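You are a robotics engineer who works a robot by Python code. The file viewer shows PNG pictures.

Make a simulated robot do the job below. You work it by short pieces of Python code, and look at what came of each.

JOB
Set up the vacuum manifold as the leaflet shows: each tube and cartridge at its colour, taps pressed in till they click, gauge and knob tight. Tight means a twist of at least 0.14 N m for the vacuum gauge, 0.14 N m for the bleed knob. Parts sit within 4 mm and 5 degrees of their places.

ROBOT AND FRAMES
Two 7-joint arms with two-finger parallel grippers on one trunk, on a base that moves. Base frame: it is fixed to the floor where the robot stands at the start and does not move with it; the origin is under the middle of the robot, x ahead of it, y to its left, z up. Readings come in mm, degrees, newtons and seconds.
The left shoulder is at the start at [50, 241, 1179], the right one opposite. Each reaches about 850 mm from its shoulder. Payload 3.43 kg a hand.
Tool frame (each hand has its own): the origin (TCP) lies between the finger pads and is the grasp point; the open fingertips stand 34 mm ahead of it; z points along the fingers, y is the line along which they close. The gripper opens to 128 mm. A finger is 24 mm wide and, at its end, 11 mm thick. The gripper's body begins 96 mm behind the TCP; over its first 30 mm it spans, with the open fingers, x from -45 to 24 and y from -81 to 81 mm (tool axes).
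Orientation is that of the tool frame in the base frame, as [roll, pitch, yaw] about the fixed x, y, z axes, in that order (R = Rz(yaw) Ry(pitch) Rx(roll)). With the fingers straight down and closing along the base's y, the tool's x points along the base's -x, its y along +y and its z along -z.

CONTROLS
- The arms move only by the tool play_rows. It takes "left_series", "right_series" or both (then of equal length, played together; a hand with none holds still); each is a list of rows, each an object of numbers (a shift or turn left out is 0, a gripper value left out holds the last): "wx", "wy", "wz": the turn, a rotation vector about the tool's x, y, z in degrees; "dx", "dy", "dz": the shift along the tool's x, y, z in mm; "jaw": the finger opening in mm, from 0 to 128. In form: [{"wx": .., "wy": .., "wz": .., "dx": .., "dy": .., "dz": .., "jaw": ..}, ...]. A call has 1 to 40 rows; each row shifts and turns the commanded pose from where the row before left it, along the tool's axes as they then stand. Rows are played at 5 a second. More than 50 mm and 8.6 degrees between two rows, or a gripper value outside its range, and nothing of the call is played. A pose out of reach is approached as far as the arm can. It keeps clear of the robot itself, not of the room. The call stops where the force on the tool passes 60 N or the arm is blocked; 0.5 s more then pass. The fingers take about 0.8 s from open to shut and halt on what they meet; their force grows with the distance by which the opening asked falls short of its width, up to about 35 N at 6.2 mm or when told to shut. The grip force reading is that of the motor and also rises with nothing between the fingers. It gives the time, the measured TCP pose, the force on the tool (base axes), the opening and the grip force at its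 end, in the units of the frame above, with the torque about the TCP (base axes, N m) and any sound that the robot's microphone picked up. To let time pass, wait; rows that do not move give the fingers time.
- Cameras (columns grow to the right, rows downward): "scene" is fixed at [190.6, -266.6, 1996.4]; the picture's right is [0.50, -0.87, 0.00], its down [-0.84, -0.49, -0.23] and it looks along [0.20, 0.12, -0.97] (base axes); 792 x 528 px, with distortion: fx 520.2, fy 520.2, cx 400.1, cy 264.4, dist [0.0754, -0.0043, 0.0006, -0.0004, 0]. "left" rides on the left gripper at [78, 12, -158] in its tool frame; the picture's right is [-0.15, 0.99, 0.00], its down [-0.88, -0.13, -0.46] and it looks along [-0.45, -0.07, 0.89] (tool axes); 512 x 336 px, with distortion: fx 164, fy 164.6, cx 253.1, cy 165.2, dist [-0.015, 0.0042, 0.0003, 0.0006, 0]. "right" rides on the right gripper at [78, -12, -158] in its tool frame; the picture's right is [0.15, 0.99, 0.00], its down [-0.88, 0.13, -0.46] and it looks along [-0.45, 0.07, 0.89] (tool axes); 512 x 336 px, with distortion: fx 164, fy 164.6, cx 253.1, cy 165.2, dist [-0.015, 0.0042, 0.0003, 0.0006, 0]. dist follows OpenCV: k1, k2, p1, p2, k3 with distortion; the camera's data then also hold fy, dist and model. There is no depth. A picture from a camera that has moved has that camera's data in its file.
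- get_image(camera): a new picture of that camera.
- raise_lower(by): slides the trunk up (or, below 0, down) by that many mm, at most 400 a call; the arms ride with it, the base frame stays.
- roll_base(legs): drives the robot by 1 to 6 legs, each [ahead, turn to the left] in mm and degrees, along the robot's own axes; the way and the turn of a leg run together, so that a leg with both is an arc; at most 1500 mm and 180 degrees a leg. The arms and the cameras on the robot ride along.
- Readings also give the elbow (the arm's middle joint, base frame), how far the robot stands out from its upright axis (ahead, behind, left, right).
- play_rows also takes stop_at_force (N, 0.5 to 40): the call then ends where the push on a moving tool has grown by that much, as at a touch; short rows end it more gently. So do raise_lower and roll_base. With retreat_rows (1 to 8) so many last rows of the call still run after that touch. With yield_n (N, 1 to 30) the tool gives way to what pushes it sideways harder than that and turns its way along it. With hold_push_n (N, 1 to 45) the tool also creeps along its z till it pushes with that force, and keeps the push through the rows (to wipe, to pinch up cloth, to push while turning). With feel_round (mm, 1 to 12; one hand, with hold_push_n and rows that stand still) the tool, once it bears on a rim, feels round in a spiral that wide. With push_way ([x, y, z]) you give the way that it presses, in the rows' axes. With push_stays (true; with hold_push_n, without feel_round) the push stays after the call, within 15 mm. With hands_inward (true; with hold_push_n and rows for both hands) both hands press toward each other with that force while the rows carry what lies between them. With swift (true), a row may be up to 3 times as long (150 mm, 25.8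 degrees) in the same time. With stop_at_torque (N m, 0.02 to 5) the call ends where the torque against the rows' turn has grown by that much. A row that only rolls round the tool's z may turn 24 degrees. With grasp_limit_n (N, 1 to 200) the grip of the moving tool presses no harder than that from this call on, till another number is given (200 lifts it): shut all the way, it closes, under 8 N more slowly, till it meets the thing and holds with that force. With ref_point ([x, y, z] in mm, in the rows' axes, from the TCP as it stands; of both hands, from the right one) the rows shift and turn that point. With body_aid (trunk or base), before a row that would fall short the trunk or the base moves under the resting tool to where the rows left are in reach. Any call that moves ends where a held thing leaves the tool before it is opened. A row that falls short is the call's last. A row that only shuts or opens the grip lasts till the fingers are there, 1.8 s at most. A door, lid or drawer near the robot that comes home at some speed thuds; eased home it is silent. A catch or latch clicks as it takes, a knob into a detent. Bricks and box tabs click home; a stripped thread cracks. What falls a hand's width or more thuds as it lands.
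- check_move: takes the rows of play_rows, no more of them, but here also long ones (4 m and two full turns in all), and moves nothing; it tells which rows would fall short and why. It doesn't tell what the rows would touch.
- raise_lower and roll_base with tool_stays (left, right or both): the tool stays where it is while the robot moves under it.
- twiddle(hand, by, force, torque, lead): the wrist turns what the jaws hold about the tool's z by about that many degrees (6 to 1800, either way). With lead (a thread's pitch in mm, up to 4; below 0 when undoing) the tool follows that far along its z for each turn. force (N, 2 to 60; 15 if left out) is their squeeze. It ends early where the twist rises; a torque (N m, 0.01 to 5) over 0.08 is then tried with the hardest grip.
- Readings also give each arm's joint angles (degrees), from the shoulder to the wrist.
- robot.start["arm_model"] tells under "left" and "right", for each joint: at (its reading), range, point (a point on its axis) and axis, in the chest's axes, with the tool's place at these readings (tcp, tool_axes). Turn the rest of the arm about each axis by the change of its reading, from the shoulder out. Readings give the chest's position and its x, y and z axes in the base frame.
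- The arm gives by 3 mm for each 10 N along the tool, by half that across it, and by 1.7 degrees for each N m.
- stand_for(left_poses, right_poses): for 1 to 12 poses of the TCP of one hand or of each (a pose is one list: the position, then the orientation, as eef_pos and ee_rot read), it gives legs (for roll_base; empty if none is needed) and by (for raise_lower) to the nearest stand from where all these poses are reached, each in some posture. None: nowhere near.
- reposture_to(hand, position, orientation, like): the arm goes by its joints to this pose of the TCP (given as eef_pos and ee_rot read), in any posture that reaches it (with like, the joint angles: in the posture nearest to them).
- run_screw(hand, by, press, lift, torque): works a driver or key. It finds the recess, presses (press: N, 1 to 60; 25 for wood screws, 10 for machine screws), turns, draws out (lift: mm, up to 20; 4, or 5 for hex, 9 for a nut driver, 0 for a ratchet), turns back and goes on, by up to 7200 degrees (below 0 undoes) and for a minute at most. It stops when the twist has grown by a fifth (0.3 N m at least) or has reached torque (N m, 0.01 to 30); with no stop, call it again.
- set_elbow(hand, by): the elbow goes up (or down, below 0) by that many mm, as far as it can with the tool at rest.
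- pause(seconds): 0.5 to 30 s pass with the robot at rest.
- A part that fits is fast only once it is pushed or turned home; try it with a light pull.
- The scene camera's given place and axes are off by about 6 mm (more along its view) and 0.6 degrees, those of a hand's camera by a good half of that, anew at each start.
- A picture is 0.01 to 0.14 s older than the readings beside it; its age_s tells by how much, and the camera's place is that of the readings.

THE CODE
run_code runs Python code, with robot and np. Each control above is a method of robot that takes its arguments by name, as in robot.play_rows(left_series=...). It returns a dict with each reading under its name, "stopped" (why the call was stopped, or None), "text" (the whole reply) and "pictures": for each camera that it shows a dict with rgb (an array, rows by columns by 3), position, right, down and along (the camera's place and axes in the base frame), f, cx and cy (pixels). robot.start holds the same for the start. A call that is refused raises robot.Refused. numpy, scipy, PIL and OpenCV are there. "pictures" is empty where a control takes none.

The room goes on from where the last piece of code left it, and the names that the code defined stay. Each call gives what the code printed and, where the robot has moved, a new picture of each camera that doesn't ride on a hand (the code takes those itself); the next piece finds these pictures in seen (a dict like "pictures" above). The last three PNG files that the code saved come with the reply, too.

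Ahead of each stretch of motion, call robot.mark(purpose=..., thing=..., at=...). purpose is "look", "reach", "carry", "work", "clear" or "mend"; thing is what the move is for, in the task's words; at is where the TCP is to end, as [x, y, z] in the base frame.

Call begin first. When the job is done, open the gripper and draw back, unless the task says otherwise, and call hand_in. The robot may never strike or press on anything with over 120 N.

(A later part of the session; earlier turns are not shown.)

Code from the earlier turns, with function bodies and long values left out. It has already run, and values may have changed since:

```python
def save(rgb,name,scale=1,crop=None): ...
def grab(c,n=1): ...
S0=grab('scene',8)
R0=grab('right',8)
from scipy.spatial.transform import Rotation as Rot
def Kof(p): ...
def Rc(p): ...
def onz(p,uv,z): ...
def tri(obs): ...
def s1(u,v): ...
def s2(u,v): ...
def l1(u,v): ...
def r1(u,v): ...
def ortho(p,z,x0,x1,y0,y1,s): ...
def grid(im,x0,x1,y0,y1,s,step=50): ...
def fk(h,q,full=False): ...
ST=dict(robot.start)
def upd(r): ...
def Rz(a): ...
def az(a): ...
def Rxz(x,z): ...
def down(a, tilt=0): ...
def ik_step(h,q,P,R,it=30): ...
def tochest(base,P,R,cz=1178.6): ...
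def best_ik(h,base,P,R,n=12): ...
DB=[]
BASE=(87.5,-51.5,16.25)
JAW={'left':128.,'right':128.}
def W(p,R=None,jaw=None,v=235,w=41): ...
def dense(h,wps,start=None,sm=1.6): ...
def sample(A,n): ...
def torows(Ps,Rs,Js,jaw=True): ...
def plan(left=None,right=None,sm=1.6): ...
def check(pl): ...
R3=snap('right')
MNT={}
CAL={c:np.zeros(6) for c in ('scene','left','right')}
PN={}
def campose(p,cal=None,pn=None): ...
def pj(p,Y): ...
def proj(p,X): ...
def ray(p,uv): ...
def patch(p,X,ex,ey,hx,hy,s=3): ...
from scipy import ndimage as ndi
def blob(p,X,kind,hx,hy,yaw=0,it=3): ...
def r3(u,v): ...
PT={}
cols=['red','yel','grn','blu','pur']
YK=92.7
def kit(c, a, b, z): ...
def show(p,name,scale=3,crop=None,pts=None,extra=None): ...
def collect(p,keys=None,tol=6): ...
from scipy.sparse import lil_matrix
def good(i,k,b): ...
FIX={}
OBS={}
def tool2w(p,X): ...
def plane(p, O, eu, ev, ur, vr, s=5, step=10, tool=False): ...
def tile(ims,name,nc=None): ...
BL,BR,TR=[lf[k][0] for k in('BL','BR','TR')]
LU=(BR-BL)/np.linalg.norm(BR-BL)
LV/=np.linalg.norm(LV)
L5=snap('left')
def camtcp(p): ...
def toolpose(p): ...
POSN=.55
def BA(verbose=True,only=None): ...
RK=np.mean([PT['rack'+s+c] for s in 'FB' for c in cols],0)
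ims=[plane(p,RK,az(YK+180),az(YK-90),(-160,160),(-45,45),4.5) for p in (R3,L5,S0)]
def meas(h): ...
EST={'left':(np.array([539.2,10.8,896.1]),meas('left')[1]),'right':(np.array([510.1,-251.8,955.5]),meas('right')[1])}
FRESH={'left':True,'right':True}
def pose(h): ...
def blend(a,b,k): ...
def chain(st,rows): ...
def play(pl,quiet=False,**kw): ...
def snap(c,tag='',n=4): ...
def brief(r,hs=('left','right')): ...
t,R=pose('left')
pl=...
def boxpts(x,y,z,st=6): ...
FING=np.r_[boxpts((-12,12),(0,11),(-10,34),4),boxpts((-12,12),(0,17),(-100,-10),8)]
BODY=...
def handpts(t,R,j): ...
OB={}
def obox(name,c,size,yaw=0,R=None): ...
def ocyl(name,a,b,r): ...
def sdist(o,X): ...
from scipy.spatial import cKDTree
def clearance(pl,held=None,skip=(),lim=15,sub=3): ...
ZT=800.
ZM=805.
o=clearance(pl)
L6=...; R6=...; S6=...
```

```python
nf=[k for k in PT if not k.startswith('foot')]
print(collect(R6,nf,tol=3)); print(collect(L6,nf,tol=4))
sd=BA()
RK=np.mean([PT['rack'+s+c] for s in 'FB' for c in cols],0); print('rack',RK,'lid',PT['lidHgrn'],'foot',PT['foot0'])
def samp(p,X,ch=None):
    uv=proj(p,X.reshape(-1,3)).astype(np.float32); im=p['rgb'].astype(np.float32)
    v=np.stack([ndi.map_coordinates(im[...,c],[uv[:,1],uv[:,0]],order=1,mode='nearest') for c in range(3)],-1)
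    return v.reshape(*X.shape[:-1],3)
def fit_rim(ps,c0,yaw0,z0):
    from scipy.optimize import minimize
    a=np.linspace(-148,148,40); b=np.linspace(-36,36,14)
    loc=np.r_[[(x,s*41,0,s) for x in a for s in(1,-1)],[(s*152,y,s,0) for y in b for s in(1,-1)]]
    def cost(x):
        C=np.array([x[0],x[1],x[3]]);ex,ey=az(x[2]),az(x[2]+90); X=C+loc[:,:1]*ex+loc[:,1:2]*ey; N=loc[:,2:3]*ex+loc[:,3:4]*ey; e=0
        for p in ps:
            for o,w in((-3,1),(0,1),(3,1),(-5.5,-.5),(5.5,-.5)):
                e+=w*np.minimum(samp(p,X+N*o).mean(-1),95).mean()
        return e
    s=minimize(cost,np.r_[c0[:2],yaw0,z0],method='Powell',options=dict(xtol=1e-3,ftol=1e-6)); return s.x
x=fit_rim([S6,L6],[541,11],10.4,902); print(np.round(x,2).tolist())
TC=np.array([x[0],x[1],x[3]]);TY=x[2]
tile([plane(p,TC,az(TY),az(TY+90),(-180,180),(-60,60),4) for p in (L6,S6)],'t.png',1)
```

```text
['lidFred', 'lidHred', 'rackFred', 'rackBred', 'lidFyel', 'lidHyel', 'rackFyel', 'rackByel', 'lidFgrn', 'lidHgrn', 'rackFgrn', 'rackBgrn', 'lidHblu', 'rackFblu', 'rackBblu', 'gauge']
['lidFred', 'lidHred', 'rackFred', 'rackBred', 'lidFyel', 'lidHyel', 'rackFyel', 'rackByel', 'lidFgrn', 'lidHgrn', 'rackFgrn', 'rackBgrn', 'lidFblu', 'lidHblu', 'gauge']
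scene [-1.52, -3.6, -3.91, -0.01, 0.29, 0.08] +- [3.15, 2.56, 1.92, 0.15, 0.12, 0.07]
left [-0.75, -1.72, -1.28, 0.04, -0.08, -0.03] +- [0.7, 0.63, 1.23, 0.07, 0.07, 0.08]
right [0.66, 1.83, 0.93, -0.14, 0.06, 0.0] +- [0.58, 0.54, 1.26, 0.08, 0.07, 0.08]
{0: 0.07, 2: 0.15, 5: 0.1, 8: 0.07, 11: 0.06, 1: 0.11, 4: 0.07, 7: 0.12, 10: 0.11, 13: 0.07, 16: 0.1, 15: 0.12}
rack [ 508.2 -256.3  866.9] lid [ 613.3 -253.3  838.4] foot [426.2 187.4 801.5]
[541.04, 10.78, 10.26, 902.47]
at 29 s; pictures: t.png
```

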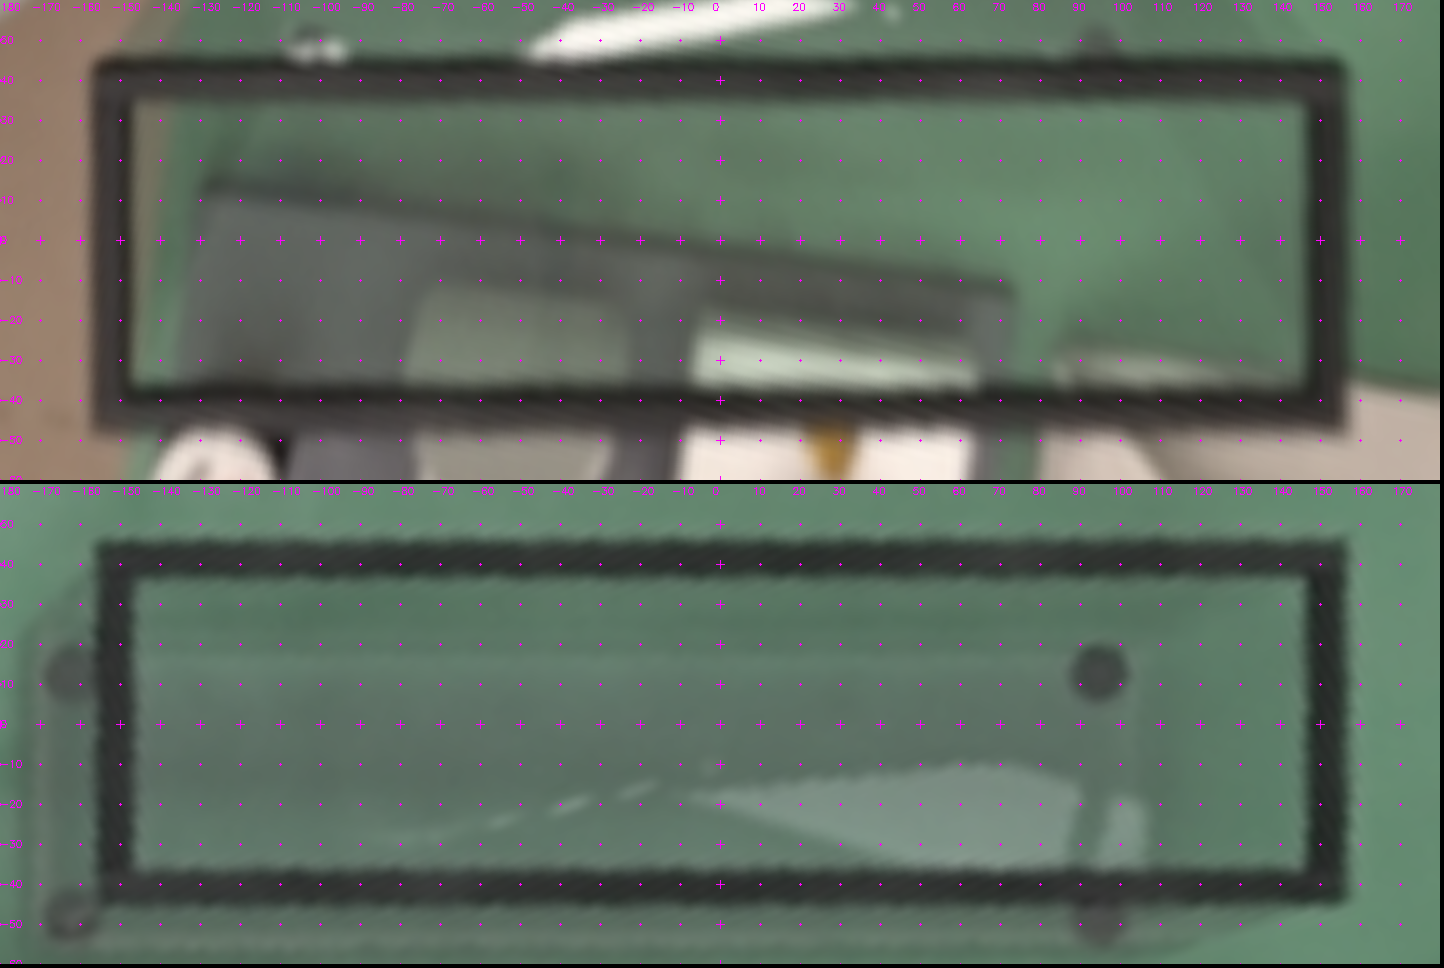

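```python
PSI=TY+180
robot.mark(purpose='reach',thing='rack',at=[508,-256.7,890])
r=play({'right_series':[dict(jaw=0)]})
t,R=pose('right'); off=R.T@(RK-t); print('rack in tool',off)
HR=boxpts((-145,145),(-35,35),(23,84),10)
Rn=down(PSI); tgt=np.array([TC[0],TC[1],1003])-Rn@[off[0],0,0]
robot.mark(purpose='carry',thing='rack',at=[tgt[0],tgt[1],893])
pl=plan(right=[W(t+[-2.5,1,14],R,v=50),W(t+[-6,5,75],R,v=160),W([512,-200,1012],down(YK+22)),W(tgt+[0,0,8],Rn),W(tgt,Rn,v=80)],sm=2)
o=clearance(pl,held={'right':HR}); check(pl)
```

```text
right dev [-0.2 -0.4 -0.5]
right pos [508.0, -257.0, 889.9] rot [179.9, 0.0, 92.8] F [-0.3, -0.1, 0.7] M [0.03, 0.01, -0.01] w 39.9 gf 35.3 q [-39.4, 127.7, 14.7, 126.7, -82.2, 49.4, -24.6]
  > left_mean force: [0.21, 0.05, 0.06]
  > right_mean force: [-0.15, -0.06, -0.08]
rack in tool [ 0.4  0.  23.4]
clear: {('right', 'table'): (7.1, 1), ('right', 'mat'): (2.1, 1)}
check: 18 rows; right hand would fall short: row 14, 15, 16, 17 (row 14: joint 1, 2 at its end (1 is at the shoulder); short by 7.0 mm and 2.0 degrees; another posture of the arm reaches the last pose; with body_aid the robot looks for a place from which the rows are in reach)
at 30 s; pictures: scene
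```

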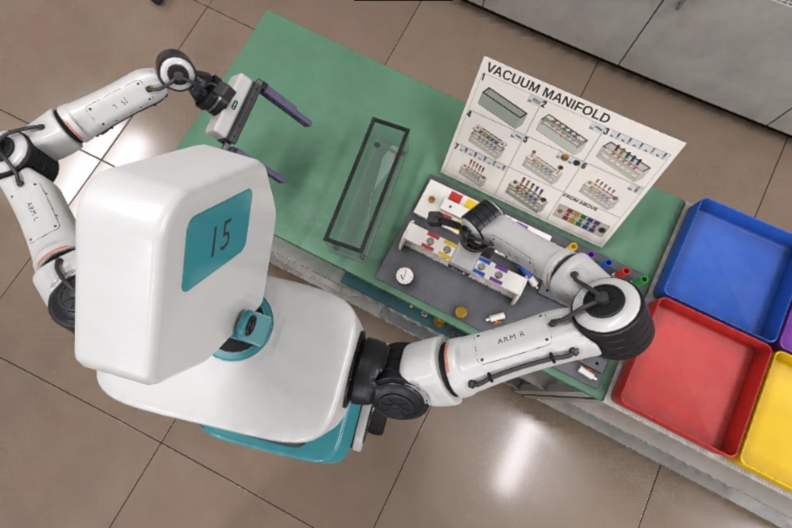

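```python
def qnow(h): return np.array(ST[h+'_joint angles'],float)
def fkw(h,q,full=False):
    P_,R_,pts,axs=fk(h,q,True); B=Rz(BASE[2]); c=np.array([BASE[0],BASE[1],1180.]); 
    return (B@P_+c,B@R_,pts@B.T+c) if full else (B@P_+c,B@R_)
def ikw(h,q,P_,R_,it=60): return ik_step(h,q,*tochest(BASE,P_,R_,1180.),it)
def family(h,P_,R_,n=60,seed=1):
    rng=np.random.default_rng(seed); out=[]
    for i in range(n):
        q0=np.array([rng.uniform(-30,120),rng.uniform(0,110),rng.uniform(-110,60),rng.uniform(40,130),rng.uniform(-120,120),rng.uniform(-90,110),rng.uniform(-150,150)])
        q,e=ikw(h,q0,P_,R_)
        if e<1: out.append(q)
    return out
q0,e=ikw('right',qnow('right'),[500,-256,1010],down(YK)); print(q0,e,ST['right_elbow'])
fam=family('right',tgt+[0,0,15],Rn); fam.sort(key=lambda q:np.abs(q-q0).sum())
for q1 in fam[:12:2]:
    tr=[fkw('right',q0+(q1-q0)*s) for s in np.linspace(0,1,9)]
    print(q1,'tilt',np.round([np.degrees(np.arccos(-R_[2,2])) for _,R_ in tr]),'mid',tr[4][0],tr[2][0])
```

```text
[-16.7 125.3  16.9 127.8 -63.8  67.9 -33.4] 0.11846567840185049 [405.7, -463.2, 1318.1]
code6:33: RuntimeWarning: divide by zero encountered in scalar divide
  dq*=min(1,15/np.abs(dq).max()); q=np.clip(q+dq,lo,hi)
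code24:18: RuntimeWarning: invalid value encountered in arccos
  print(q1,'tilt',np.round([np.degrees(np.arccos(-R_[2,2])) for _,R_ in tr]),'mid',tr[4][0],tr[2][0])
[  86.2   20.9  -71.7   94.   -92.5  107.1 -101.9] tilt [nan  7. 14. 21. 27. 28. 25. 15. nan] mid [ 554.6 -235.3  960.4] [ 535.9 -305.7  999.7]
[  82.7   19.7  -67.2   94.   -95.8  110.7 -102.2] tilt [nan  7. 14. 20. 25. 27. 23. 14. nan] mid [ 555.1 -241.9  957.7] [ 536.2 -308.1  999.2]
[  80.5   18.7  -64.1   94.   -98.1  113.1 -102.5] tilt [nan  6. 13. 19. 24. 26. 23. 14. nan] mid [ 555.5 -246.1  955.9] [ 536.5 -309.7  998.9]
[  79.3   18.2  -62.6   94.   -99.4  114.4 -102.7] tilt [nan  6. 13. 19. 24. 25. 22. 14. nan] mid [ 555.8 -248.3  954.9] [ 536.7 -310.6  998.7]
[  97.8   23.   -86.7   94.   -82.3   95.8 -102.4] tilt [nan  9. 18. 26. 32. 33. 28. 17. nan] mid [ 552.5 -210.4  968.8] [ 535.1 -296.9 1000.5]
[ 106.1   22.7  -97.3   94.   -75.3   88.1 -103.9] tilt [nan 10. 20. 30. 36. 37. 31. 19. nan] mid [ 549.9 -189.5  975. ] [ 534.5 -289.3 1000.6]
at 30 s; pictures: none, as the robot has not moved
```

```python
import io,contextlib
for via in ([450,-320,1000],[410,-330,1000],[380,-350,1000],[400,-330,1060],[380,-250,1010],[350,-300,1010],[420,-150,1020]):
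  for tl in (0,):
    pl=plan(right=[W(t+[-2.5,1,14],R,v=50),W(t+[-6,5,75],R,v=160),W(via,down(YK+15)),W(tgt+[0,0,8],Rn),W(tgt,Rn,v=80)],sm=2)
    print(via,robot.check_move(**pl)['text'][:150])
```

```text
[450, -320, 1000] right hand would fall short: row 15, 16, 17 (row 15: joint 1, 2 at its end (1 is at the shoulder); short by 12.0 mm and 3.0 degrees; another posture o
[410, -330, 1000] right hand would fall short: row 16, 17, 18 (row 16: joint 1, 2 at its end (1 is at the shoulder); short by 11.0 mm and 2.0 degrees; another posture o
[380, -350, 1000] right hand would fall short: row 7, 8, 17, 18, 19 (row 7: joint 4 at its end (1 is at the shoulder); short by 5.0 mm and 0.0 degrees; another posture 
[400, -330, 1060] right hand would fall short: row 17, 18, 19 (row 17: joint 1, 2 at its end (1 is at the shoulder); short by 10.0 mm and 2.0 degrees; another posture o
[380, -250, 1010] right hand would fall short: row 7, 16, 17, 18 (row 7: joint 4 at its end (1 is at the shoulder); short by 26.0 mm and 4.0 degrees; another posture of
[350, -300, 1010] right hand would fall short: row 7, 8, 17, 18, 19 (row 7: joint 4 at its end (1 is at the shoulder); short by 32.0 mm and 3.0 degrees; another posture
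[420, -150, 1020] right hand would fall short: row 15, 16, 17, 18 (row 15: joint 1, 2 at its end (1 is at the shoulder); short by 21.0 mm and 8.0 degrees; another postu
at 30 s; pictures: scene
```

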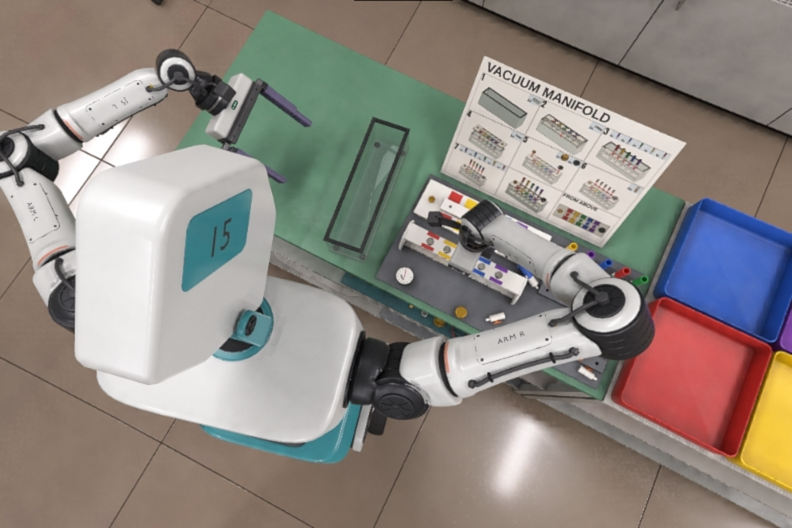

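```python
def swing(h,q0,q1,held=None):
    out={}; other='left' if h=='right' else 'right'; XO=cKDTree(handpts(*EST[other],ST[other+'_width']))
    for s in np.linspace(0,1,21):
        P_,R_=fkw(h,q0+(q1-q0)*s); X=handpts(P_,R_,ST[h+'_width'])
        if held is not None: X=np.r_[X,held@R_.T+P_]
        for k,o in OB.items(): out[k]=min(out.get(k,1e9),sdist(o,X).min())
        out['other']=min(out.get('other',1e9),XO.query(X)[0].min()); out['zmin']=min(out.get('zmin',1e9),X[:,2].min())
    return {k:round(v) for k,v in out.items() if v<110 or k=='zmin'}
for z0,z1 in((1050,1050),(1080,1060),(1100,1060)):
    q0,e=ikw('right',qnow('right'),[490,-240,z0],down(YK+15))
    for like in([90,22,-76,94,-88,104,-102],[104,22,-95,94,-77,90,-104]):
        q1,e1=ikw('right',like,[tgt[0],tgt[1],z1],Rn); print(z0,z1,q0,q1,swing('right',q0,q1,HR))
```

```text
1050 1050 [-13.9 127.   22.8 127.2 -57.5  73.1 -47.2] [  93.    21.1  -74.6   92.2  -86.5  106.3 -102. ] {'table': 52, 'mat': 47, 'leaf': 51, 'tank': 13, 'lid': 27, 'ridge': 13, 'cs': 85, 'us': 92, 'tyel': 66, 'tpur': 98, 'zmin': 852}
1050 1050 [-13.9 127.   22.8 127.2 -57.5  73.1 -47.2] [ 107.    22.5  -92.9   92.2  -74.2   93.  -104.3] {'table': 59, 'mat': 54, 'leaf': 69, 'tank': 6, 'lid': 34, 'ridge': 20, 'cs': 98, 'us': 106, 'tyel': 79, 'other': 103, 'zmin': 859}
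1080 1060 [-10.9 127.7  24.7 124.6 -53.5  77.6 -48.9] [  93.9   20.8  -74.    91.5  -85.7  107.2 -102.1] {'table': 69, 'mat': 64, 'leaf': 57, 'tank': 25, 'lid': 44, 'ridge': 30, 'cs': 101, 'us': 106, 'tyel': 74, 'tpur': 108, 'zmin': 869}
1080 1060 [-10.9 127.7  24.7 124.6 -53.5  77.6 -48.9] [ 107.9   22.3  -92.3   91.5  -73.4   94.  -104.5] {'table': 77, 'mat': 72, 'leaf': 76, 'tank': 20, 'lid': 52, 'ridge': 38, 'tyel': 89, 'other': 107, 'zmin': 877}
1100 1060 [ -9.3 128.3  26.  122.6 -51.1  80.4 -50. ] [  93.9   20.8  -74.    91.5  -85.7  107.2 -102.1] {'table': 75, 'mat': 70, 'leaf': 59, 'tank': 28, 'lid': 50, 'ridge': 36, 'cs': 108, 'tyel': 80, 'zmin': 875}
1100 1060 [ -9.3 128.3  26.  122.6 -51.1  80.4 -50. ] [ 107.9   22.3  -92.3   91.5  -73.4   94.  -104.5] {'table': 85, 'mat': 80, 'leaf': 78, 'tank': 24, 'lid': 60, 'ridge': 46, 'tyel': 96, 'other': 109, 'zmin': 885}
at 30 s; pictures: none, as the robot has not moved
```

```python
for A_,B_,yb in (([450,-300,1010],[490,-240,1010],YK+25),([470,-280,1030],[500,-200,1030],YK+40),([470,-280,1030],[510,-140,1040],YK+55),([450,-300,1030],[470,-200,1030],YK+40)):
    q0,e=ikw('right',qnow('right'),A_,down(YK+8))
    for like in([45,70,-45,125,-85,108,-50],[70,60,-70,120,-85,100,-60]):
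        q1,e1=ikw('right',like,B_,down(yb)); tr=[fkw('right',q0+(q1-q0)*s) for s in np.linspace(0,1,9)]
        print(A_,B_,q0,q1,round(e1,1),'tilt',max(np.round([np.degrees(np.arccos(min(1,-R_[2,2]))) for _,R_ in tr])),tr[4][0],swing('right',q0,q1,HR))
```

```text
[450, -300, 1010] [490, -240, 1010] [  9.1 116.   -4.1 137.7 -68.1  75.1 -42.7] [ 58.4  65.3 -39.  129.6 -86.1 114.7 -42. ] 0.0 tilt 5.0 [ 463.4 -293.7  998.9] {'table': 100, 'mat': 95, 'tank': 49, 'lid': 80, 'ridge': 81, 'ts': 81, 'cs': 82, 'gauge': 83, 'knob': 85, 'cgrn': 98, 'tyel': 103, 'tap2': 101, 'zmin': 900}
[450, -300, 1010] [490, -240, 1010] [  9.1 116.   -4.1 137.7 -68.1  75.1 -42.7] [ 78.7  71.4 -62.8 129.6 -82.2 104.9 -43.1] 0.0 tilt 8.0 [ 462.3 -290.5  997.2] {'table': 92, 'mat': 87, 'tank': 49, 'lid': 74, 'ridge': 77, 'ts': 75, 'cs': 77, 'gauge': 84, 'knob': 81, 'cgrn': 98, 'tyel': 109, 'tap2': 101, 'zmin': 892}
[470, -280, 1030] [500, -200, 1030] [ -2.  119.3   9.3 132.8 -63.5  75.3 -42.1] [ 72.7  58.2 -51.4 125.1 -83.7 114.6 -51.3] 0.0 tilt 11.0 [ 477.1 -284.7 1011.1] {'table': 98, 'mat': 93, 'tank': 45, 'lid': 74, 'ridge': 69, 'ts': 87, 'cs': 87, 'gauge': 98, 'knob': 95, 'cgrn': 105, 'tyel': 108, 'zmin': 898}
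[470, -280, 1030] [500, -200, 1030] [ -2.  119.3   9.3 132.8 -63.5  75.3 -42.1] [ 82.3  61.4 -62.9 125.1 -81.1 108.7 -52.1] 0.0 tilt 13.0 [ 477.3 -280.7 1011.1] {'table': 95, 'mat': 90, 'tank': 45, 'lid': 71, 'ridge': 67, 'ts': 86, 'cs': 87, 'gauge': 99, 'knob': 93, 'cgrn': 105, 'zmin': 895}
[470, -280, 1030] [510, -140, 1040] [ -2.  119.3   9.3 132.8 -63.5  75.3 -42.1] [ 79.6  46.4 -58.2 118.4 -84.7 114.6 -60.3] 0.0 tilt 16.0 [ 490.  -261.6 1006.6] {'table': 84, 'mat': 79, 'tank': 52, 'lid': 60, 'ridge': 50, 'ts': 86, 'cs': 86, 'us': 110, 'gauge': 95, 'knob': 94, 'cgrn': 109, 'tyel': 104, 'zmin': 884}
[470, -280, 1030] [510, -140, 1040] [ -2.  119.3   9.3 132.8 -63.5  75.3 -42.1] [ 84.3  48.2 -64.1 118.4 -82.7 110.8 -60.8] 0.0 tilt 17.0 [ 490.1 -257.8 1007.5] {'table': 83, 'mat': 78, 'tank': 53, 'lid': 59, 'ridge': 50, 'ts': 87, 'cs': 87, 'gauge': 96, 'knob': 93, 'tyel': 106, 'zmin': 883}
[450, -300, 1030] [470, -200, 1030] [ 11.2 116.4  -2.  136.5 -64.6  78.3 -43.7] [ 71.8  59.2 -49.6 131.1 -80.5 114.5 -45.7] 0.0 tilt 10.0 [ 452.5 -272.7 1011.8] {'table': 103, 'mat': 98, 'tank': 44, 'lid': 84, 'ridge': 85, 'ts': 92, 'cs': 96, 'gauge': 98, 'knob': 92, 'zmin': 903}
[450, -300, 1030] [470, -200, 1030] [ 11.2 116.4  -2.  136.5 -64.6  78.3 -43.7] [ 82.4  62.7 -62.  131.1 -78.3 108.2 -47. ] 0.0 tilt 11.0 [ 453.  -268.7 1012. ] {'table': 100, 'mat': 95, 'tank': 44, 'lid': 82, 'ridge': 84, 'ts': 91, 'cs': 95, 'gauge': 98, 'knob': 89, 'zmin': 900}
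at 30 s; pictures: none, as the robot has not moved
```

```python
def eul(R): return Rot.from_matrix(R).as_euler('xyz',degrees=True).tolist()
robot.mark(purpose='carry',thing='rack',at=[tgt[0],tgt[1],893])
pl=plan(right=[W(t+[-2.5,1,14],R,v=50),W(t+[-8,2,70],R,v=160),W([455,-295,1015],down(YK+8))],sm=2)
clearance(pl,held={'right':HR}); c=check(pl)
r=play(pl)
if not r['stopped'] and abs(r['right_width']-40)<2:
    r=upd(robot.reposture_to(hand='right',position=[492,-235,1020],orientation=eul(down(YK+25)),like=[76,70,-60,129,-82,106,-43])); brief(r,['right'])
    EST['right']=blend((np.array([492,-235,1020.]),down(YK+25)),meas('right'),.3); JAW['right']=0
R7=snap('right'); show(R7,'r.png',2.5)
pl=plan(right=[W([520,-110,1022],down(YK+62)),W(tgt+[0,0,10],Rn),W(tgt,Rn,v=80)],sm=2)
clearance(pl,held={'right':HR}); c=check(pl)
```

```text
clear: {('right', 'table'): (7.1, 1), ('right', 'mat'): (2.1, 1)}
check: 7 rows; every row is in reach
right dev [-1.6 -1.  -0.1]
right pos [453.4, -296.0, 1014.9] rot [-179.9, 0.1, 100.3] F [-0.2, 0.1, -3.2] M [-0.02, 0.02, 0.01] w 39.9 gf 34.7 q [6.8, 114.5, -0.7, 137.0, -68.4, 76.8, -41.3]
Traceback (most recent call last):
  File "code28", line 8, in <module>
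    r=upd(robot.reposture_to(hand='right',position=[492,-235,1020],orientation=eul(down(YK+25)),like=[76,70,-60,129,-82,106,-43])); brief(r,['right'])
          ~~~~~~~~~~~~~~~~~~^^^^^^^^^^^^^^^^^^^^^^^^^^^^^^^^^^^^^^^^^^^^^^^^^^^^^^^^^^^^^^^^^^^^^^^^^^^^^^^^^^^^^^^^^^^^^^^^^^^^^
Refused: it found no way there; nothing moved
at 32 s; pictures: scene
```

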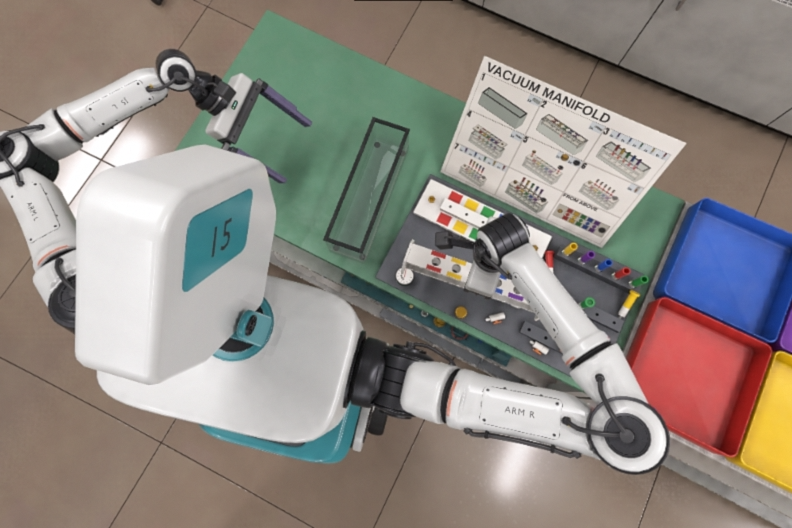

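```python
q=qnow('right'); P_,R_,pts=fkw('right',q,True); Sh,El,Wr=pts[1],pts[3],pts[5]; print(Sh,El,Wr)
u=(Wr-Sh)/np.linalg.norm(Wr-Sh)
Ec=Sh+Rz(BASE[2])@(fk('right',q,True)[3][2])*310
for a in range(0,60,5):
    e=Rz(-BASE[2])@(Rot.from_rotvec(u*np.radians(a)).as_matrix()@(Ec-Sh)); print(a,e)
```

```text
[ 203. -269. 1180.] [ 286.4 -538.6 1309.7] [ 453.3 -296.1 1248.6]
0 [ -15.2 -282.1  127.6]
5 [ -12.4 -291.5  104.8]
10 [  -8.6 -299.    81.5]
15 [  -3.9 -304.5   57.8]
20 [   1.6 -308.1   33.9]
25 [   8.  -309.7   10. ]
30 [  15.2 -309.3  -13.7]
35 [  23.  -306.9  -37.1]
40 [  31.6 -302.5  -59.9]
45 [  40.7 -296.1  -82.1]
50 [  50.4 -287.9 -103.4]
55 [  60.6 -277.8 -123.6]
at 32 s; pictures: none, as the robot has not moved
```

```python
q0=qnow('right'); done=False
for B_,yb,like in (([492,-235,1010],YK+25,[92,72,-78,129,-78,97,-43]),([505,-195,1020],YK+40,[88,60,-72,124,-80,102,-52]),([515,-150,1030],YK+55,[95,50,-80,117,-80,99,-60]),([520,-110,1040],YK+65,[98,42,-82,110,-80,99,-70])):
    q1,e1=ikw('right',like,B_,down(yb)); sw=swing('right',q0,q1,HR); print(B_,q1,e1,sw)
    if min(v for k,v in sw.items())<35: continue
    try:
        r=upd(robot.reposture_to(hand='right',position=B_,orientation=eul(down(yb)),like=q1.tolist())); brief(r,['right'])
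        EST['right']=blend((np.array(B_,float),down(yb)),meas('right'),.3); done=True; break
    except robot.Refused as e: print('refused',e)
```

```text
[492, -235, 1010] [ 92.7  71.8 -78.6 129.1 -80.4 100.3 -43.2] 0.0010246620638421397 {'table': 86, 'mat': 81, 'tank': 45, 'lid': 69, 'ridge': 73, 'ts': 73, 'cs': 76, 'gauge': 84, 'knob': 77, 'cgrn': 100, 'tap2': 104, 'zmin': 886}
refused it found no way there; nothing moved
[505, -195, 1020] [ 88.4  61.9 -72.4 124.4 -81.3 103.8 -53. ] 0.0005878555486359478 {'table': 82, 'mat': 77, 'tank': 34, 'lid': 59, 'ridge': 57, 'ts': 75, 'cs': 78, 'gauge': 86, 'knob': 80, 'cgrn': 103, 'tap2': 107, 'zmin': 882}
[515, -150, 1030] [ 95.8  53.  -79.7 118.8 -79.6 101.3 -64.3] 0.0009335102841315721 {'table': 73, 'mat': 68, 'leaf': 105, 'tank': 43, 'lid': 51, 'ridge': 43, 'ts': 76, 'cs': 81, 'gauge': 86, 'knob': 80, 'cgrn': 106, 'zmin': 873}
refused it found no way there; nothing moved
[520, -110, 1040] [ 98.4  45.1 -81.7 113.6 -78.6 100.6 -71.5] 0.0003309154560901145 {'table': 68, 'mat': 63, 'leaf': 98, 'tank': 50, 'lid': 47, 'ridge': 37, 'ts': 78, 'cs': 82, 'gauge': 87, 'knob': 82, 'cgrn': 107, 'zmin': 868}
refused it found no way there; nothing moved
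at 32 s; pictures: scene
```

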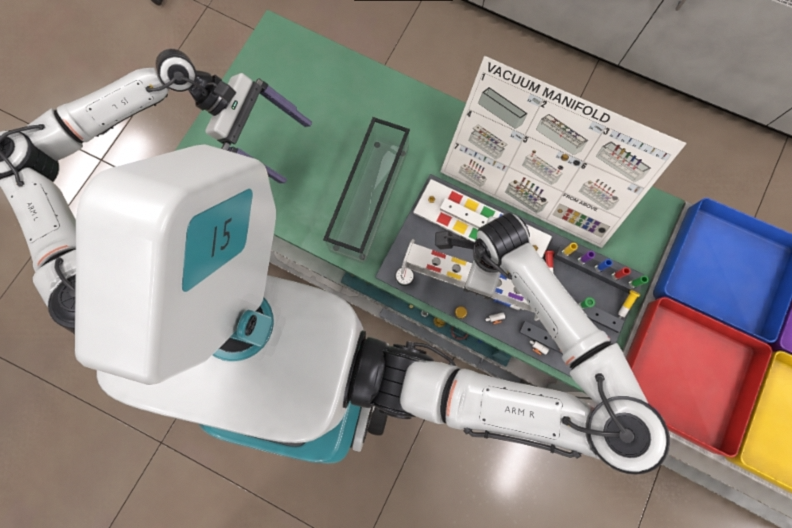

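```python
t7,R7_=pose('right')
for B_,yb,like in (([470,-270,1030],YK+12,[70,78,-55,133,-80,108,-40]),([490,-230,1090],YK+25,[110,75,-85,126,-65,100,-48]),([510,-150,1110],YK+55,[115,50,-85,115,-62,100,-70]),([530,-50,1130],YK+80,[120,30,-90,98,-62,100,-90])):
    q1,e1=ikw('right',like,B_,down(yb)); sw=swing('right',q0,q1,HR); print(B_,q1,e1,sw)
    if min(v for k,v in sw.items())<35: continue
    try:
        r=upd(robot.reposture_to(hand='right',position=B_,orientation=eul(down(yb)),like=q1.tolist())); brief(r,['right'])
        EST['right']=blend((np.array(B_,float),down(yb)),meas('right'),.3); done=True; break
    except robot.Refused as e: print('refused',e)
```

```text
[470, -270, 1030] [ 73.4  77.8 -52.1 132.9 -77.4 108.1 -32.5] 0.007664763586287332 {'mat': 110, 'tank': 83, 'ts': 95, 'cs': 97, 'gauge': 88, 'knob': 99, 'cgrn': 101, 'tap2': 107, 'zmin': 915}
right pos [469.5, -270.2, 1030.7] rot [179.9, 0.1, 104.7] F [0.1, 0.7, -1.2] M [0.01, -0.01, 0.04] w 39.9 gf 35.0 q [74.4, 78.3, -53.7, 133.3, -77.7, 107.4, -32.6]
at 35 s; pictures: scene
```

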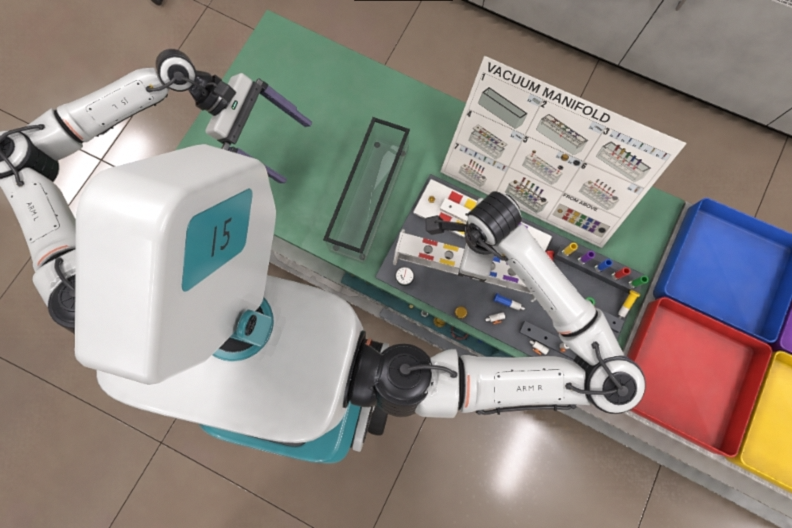

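```python
robot.mark(purpose='carry',thing='rack',at=[tgt[0],tgt[1],893])
pl=plan(right=[W([515,-130,1022],down(YK+55)),W(tgt+[0,0,8],Rn),W(tgt+[0,0,-4],Rn,v=80)],sm=2)
o=clearance(pl,held={'right':HR}); c=check(pl)
if 'every row' in c['text']:
    r=play(pl)
    S8=snap('scene');L8=snap('left');R8=snap('right')
    show(L8,'l.png');show(R8,'r.png'); show(S8,'s.png',6,(440,220,660,400))
```

```text
clear: {('right', 'tank'): (12.0, 14)}
check: 14 rows; every row is in reach
right dev [-0.3  1.8  0.6]
right pos [541.1, 12.7, 999.6] rot [179.8, 0.1, -169.9] F [-0.2, 0.3, -1.9] M [-0.01, 0.01, -0.07] w 39.9 gf 35.7 q [88.6, 22.5, -79.0, 94.9, -90.5, 100.4, -101.7]
at 38 s; pictures: scene, l.png, r.png, s.png
```

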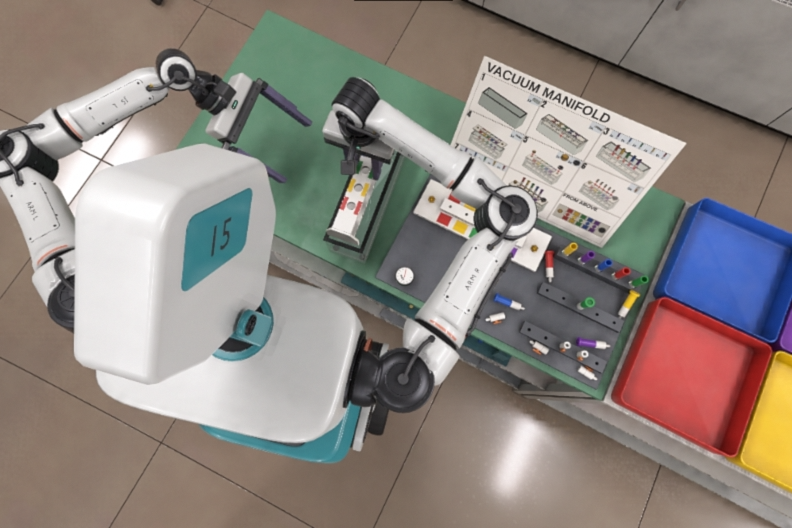

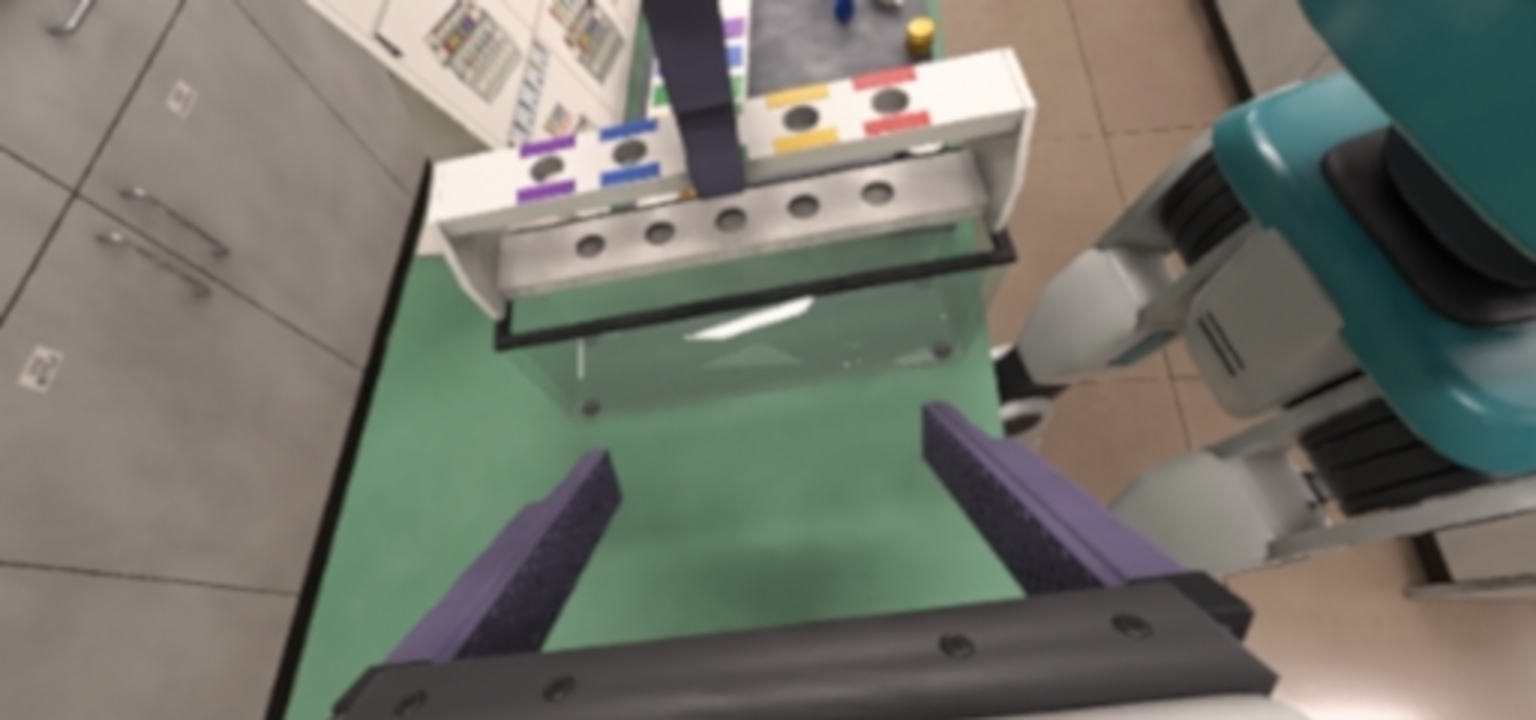

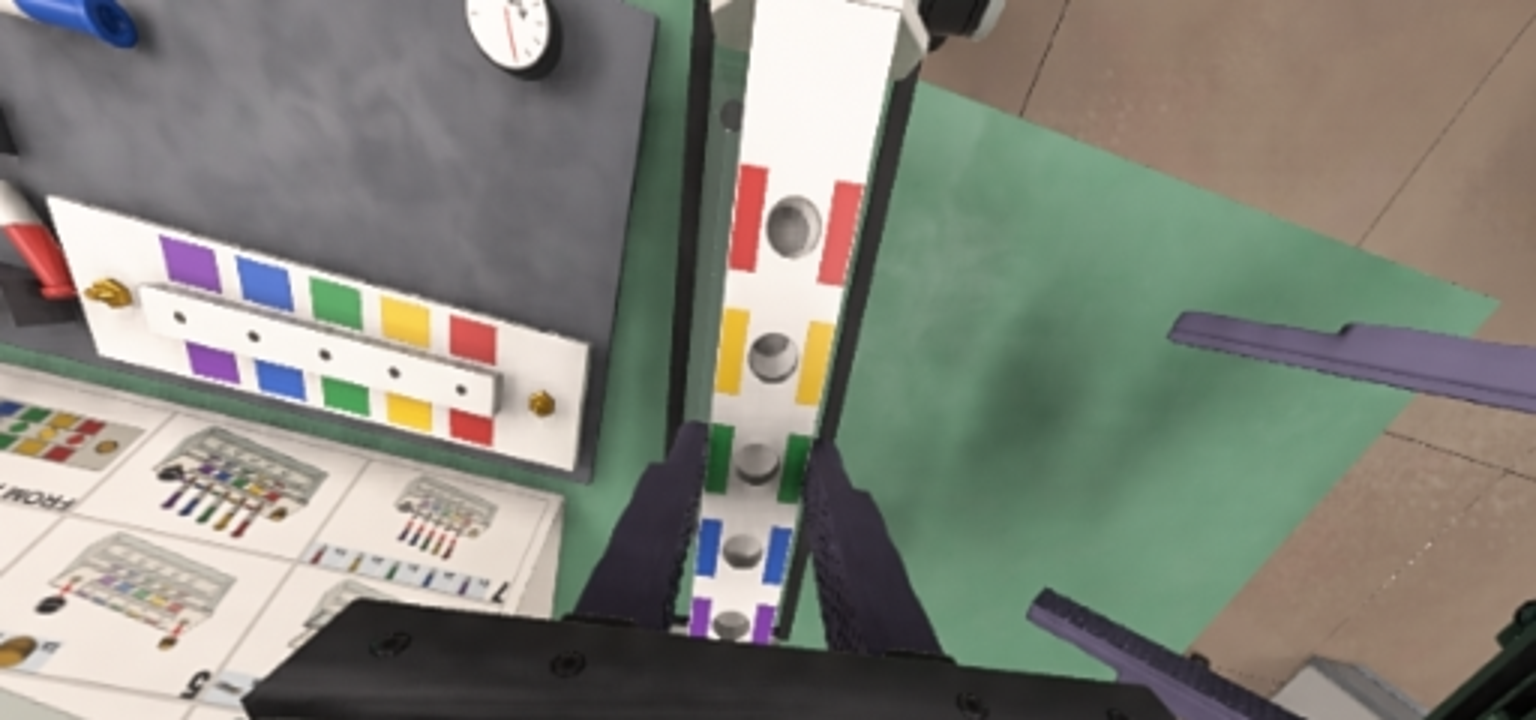

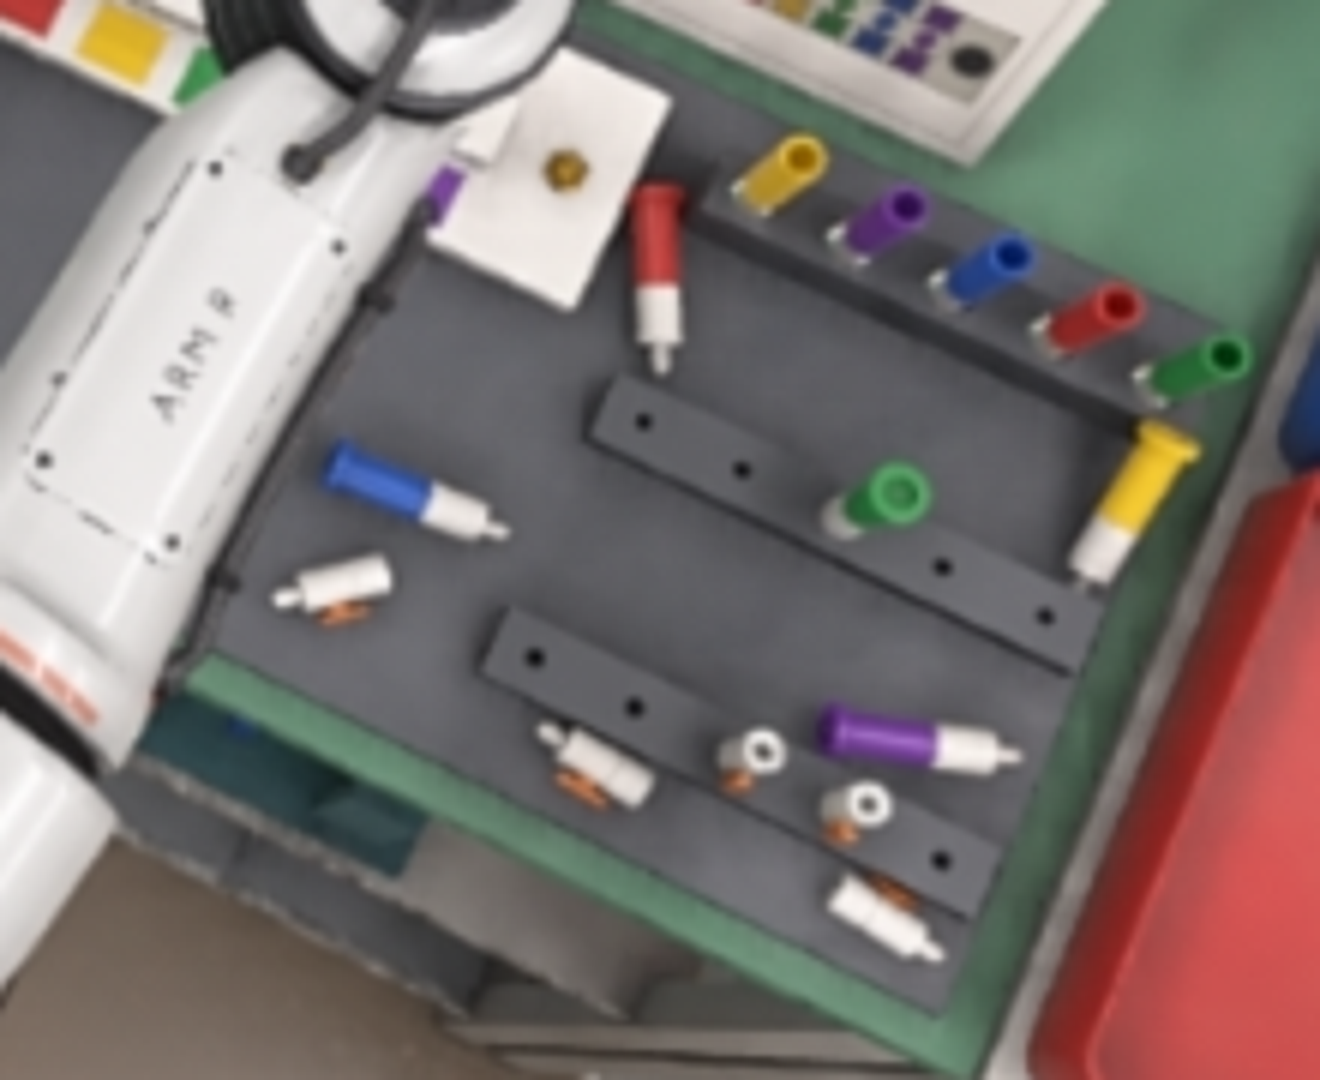

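```python
lk=[k for k in PT if k.startswith(('lid','ts','cs','gauge'))]
print(collect(R8,lk,tol=3))
sd=BA()
x=fit_rim([S6,L6],TC,TY,902.5); print('S6+L6',np.round(x,2).tolist())
TC=np.array([x[0],x[1],x[3]]);TY=x[2];PSI=TY+180
t,R=pose('right'); print('EST',t,eul(R),'pic',tool2w(R8,[0,0,0]))
obs=[]
for i,c in enumerate(cols):
    for s,b_ in(('F',-15.3),('B',15.3)):
        X=tool2w(R8,[0,0,23.4])+az(PSI)*(2-i)*42+az(PSI-90)*b_
        bs=[blob(p,X,'sat',21,9,PSI) for p in(R8,L8)]
        if all(b is not None and not b['touch'] and b['area']>200 for b in bs):
            Y,e=tri([(R8,bs[0]['uv']),(L8,bs[1]['uv'])]); print(c,s,Rz(-PSI)@(Y-TC),Rz(-PSI)@(X-TC),e)
tile([plane(p,TC,az(TY),az(TY+90),(-180,180),(-60,60),4) for p in (R8,L8)],'t.png',1)
```

```text
['lidFred', 'lidHred', 'lidFyel', 'lidHyel', 'lidFgrn', 'lidHgrn', 'lidFblu', 'lidHblu', 'lidFpur', 'lidHpur']
scene [-1.25, -4.1, -4.37, -0.0, 0.27, 0.08] +- [3.13, 2.5, 1.79, 0.15, 0.12, 0.07]
left [-0.75, -1.88, -1.14, 0.04, -0.07, -0.02] +- [0.69, 0.59, 1.16, 0.07, 0.07, 0.07]
right [0.5, 1.81, 1.14, -0.13, 0.07, -0.0] +- [0.55, 0.49, 1.18, 0.08, 0.06, 0.07]
{0: 0.07, 2: 0.15, 5: 0.1, 8: 0.07, 11: 0.06, 1: 0.11, 4: 0.07, 7: 0.12, 10: 0.11, 13: 0.09, 16: 0.11, 15: 0.11, 19: 0.05}
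S6+L6 [541.07, 10.64, 10.26, 902.35]
EST [541.5  11.9 999.2] [179.94002850609692, 0.03005693093330816, -169.79120709256992] pic [541.7  12.8 999.2]
red F [83.6 12.8 72.5] [83.  13.3 73.5] [array([ 0. , -0.1]), array([-0.1,  0. ])]
red B [ 83.6 -17.4  72.4] [ 83.  -17.3  73.5] [array([-0. ,  0.1]), array([ 0.1, -0. ])]
yel F [41.3 12.9 72.5] [41.  13.3 73.5] [array([-0. ,  0.1]), array([0., 0.])]
yel B [ 41.3 -17.3  72.6] [ 41.  -17.3  73.5] [array([ 0. , -0.1]), array([-0.1, -0. ])]
at 38 s; pictures: t.png
```

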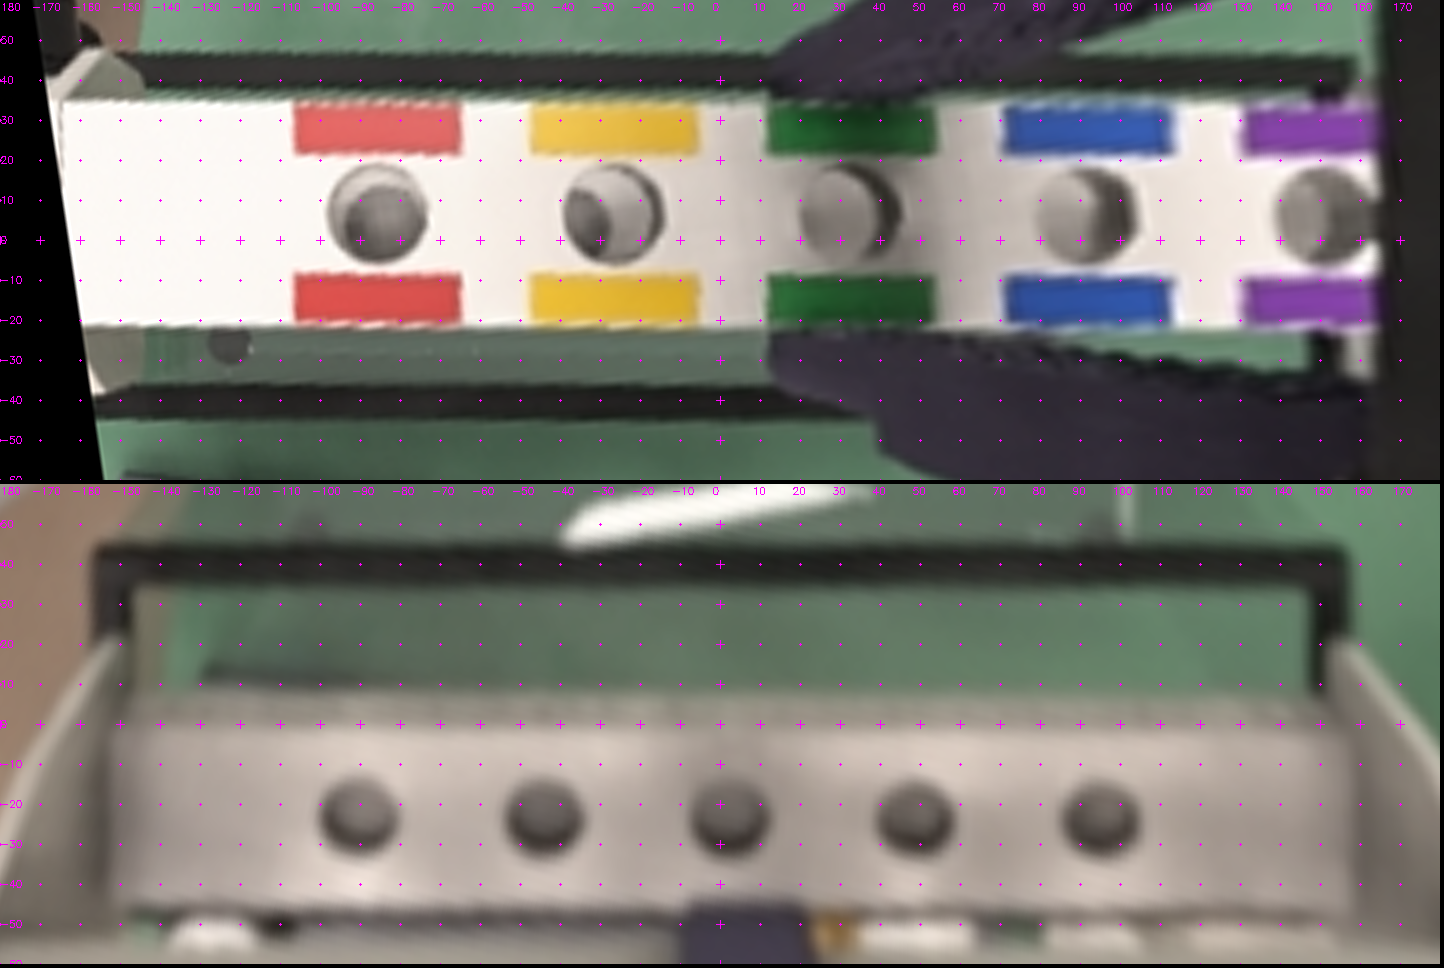

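```python
def line(h,d,n,**k):
    t,R=pose(h); v=R.T@np.array(d,float)/n
    return [dict(dx=float(v[0]),dy=float(v[1]),dz=float(v[2]),**k) for _ in range(n)]
rows=line('right',az(PSI)*.5+az(PSI+90)*1.5+[0,0,-8],1)+line('right',[0,0,-90],6)+line('right',[0,0,-16],6)
r=play({'right_series':rows},stop_at_force=6)
L9=snap('left');R9=snap('right'); show(L9,'l.png');show(R9,'r.png')
```

```text
right dev [-1.4 -0.6 10.7]
right pos [539.9, 9.7, 895.9] rot [179.9, 0.1, -169.9] F [0.5, 0.8, 0.5] M [-0.05, 0.06, 0.06] w 39.9 gf 34.4 q [79.1, 23.6, -85.7, 95.5, -100.0, 90.9, -102.5]
  > stopped in row 12 (right hand): the force on the tool changed by as much as was asked; the commanded pose now lies on the row's line, as far along as the tool got
at 44 s; pictures: scene, l.png, r.png
```

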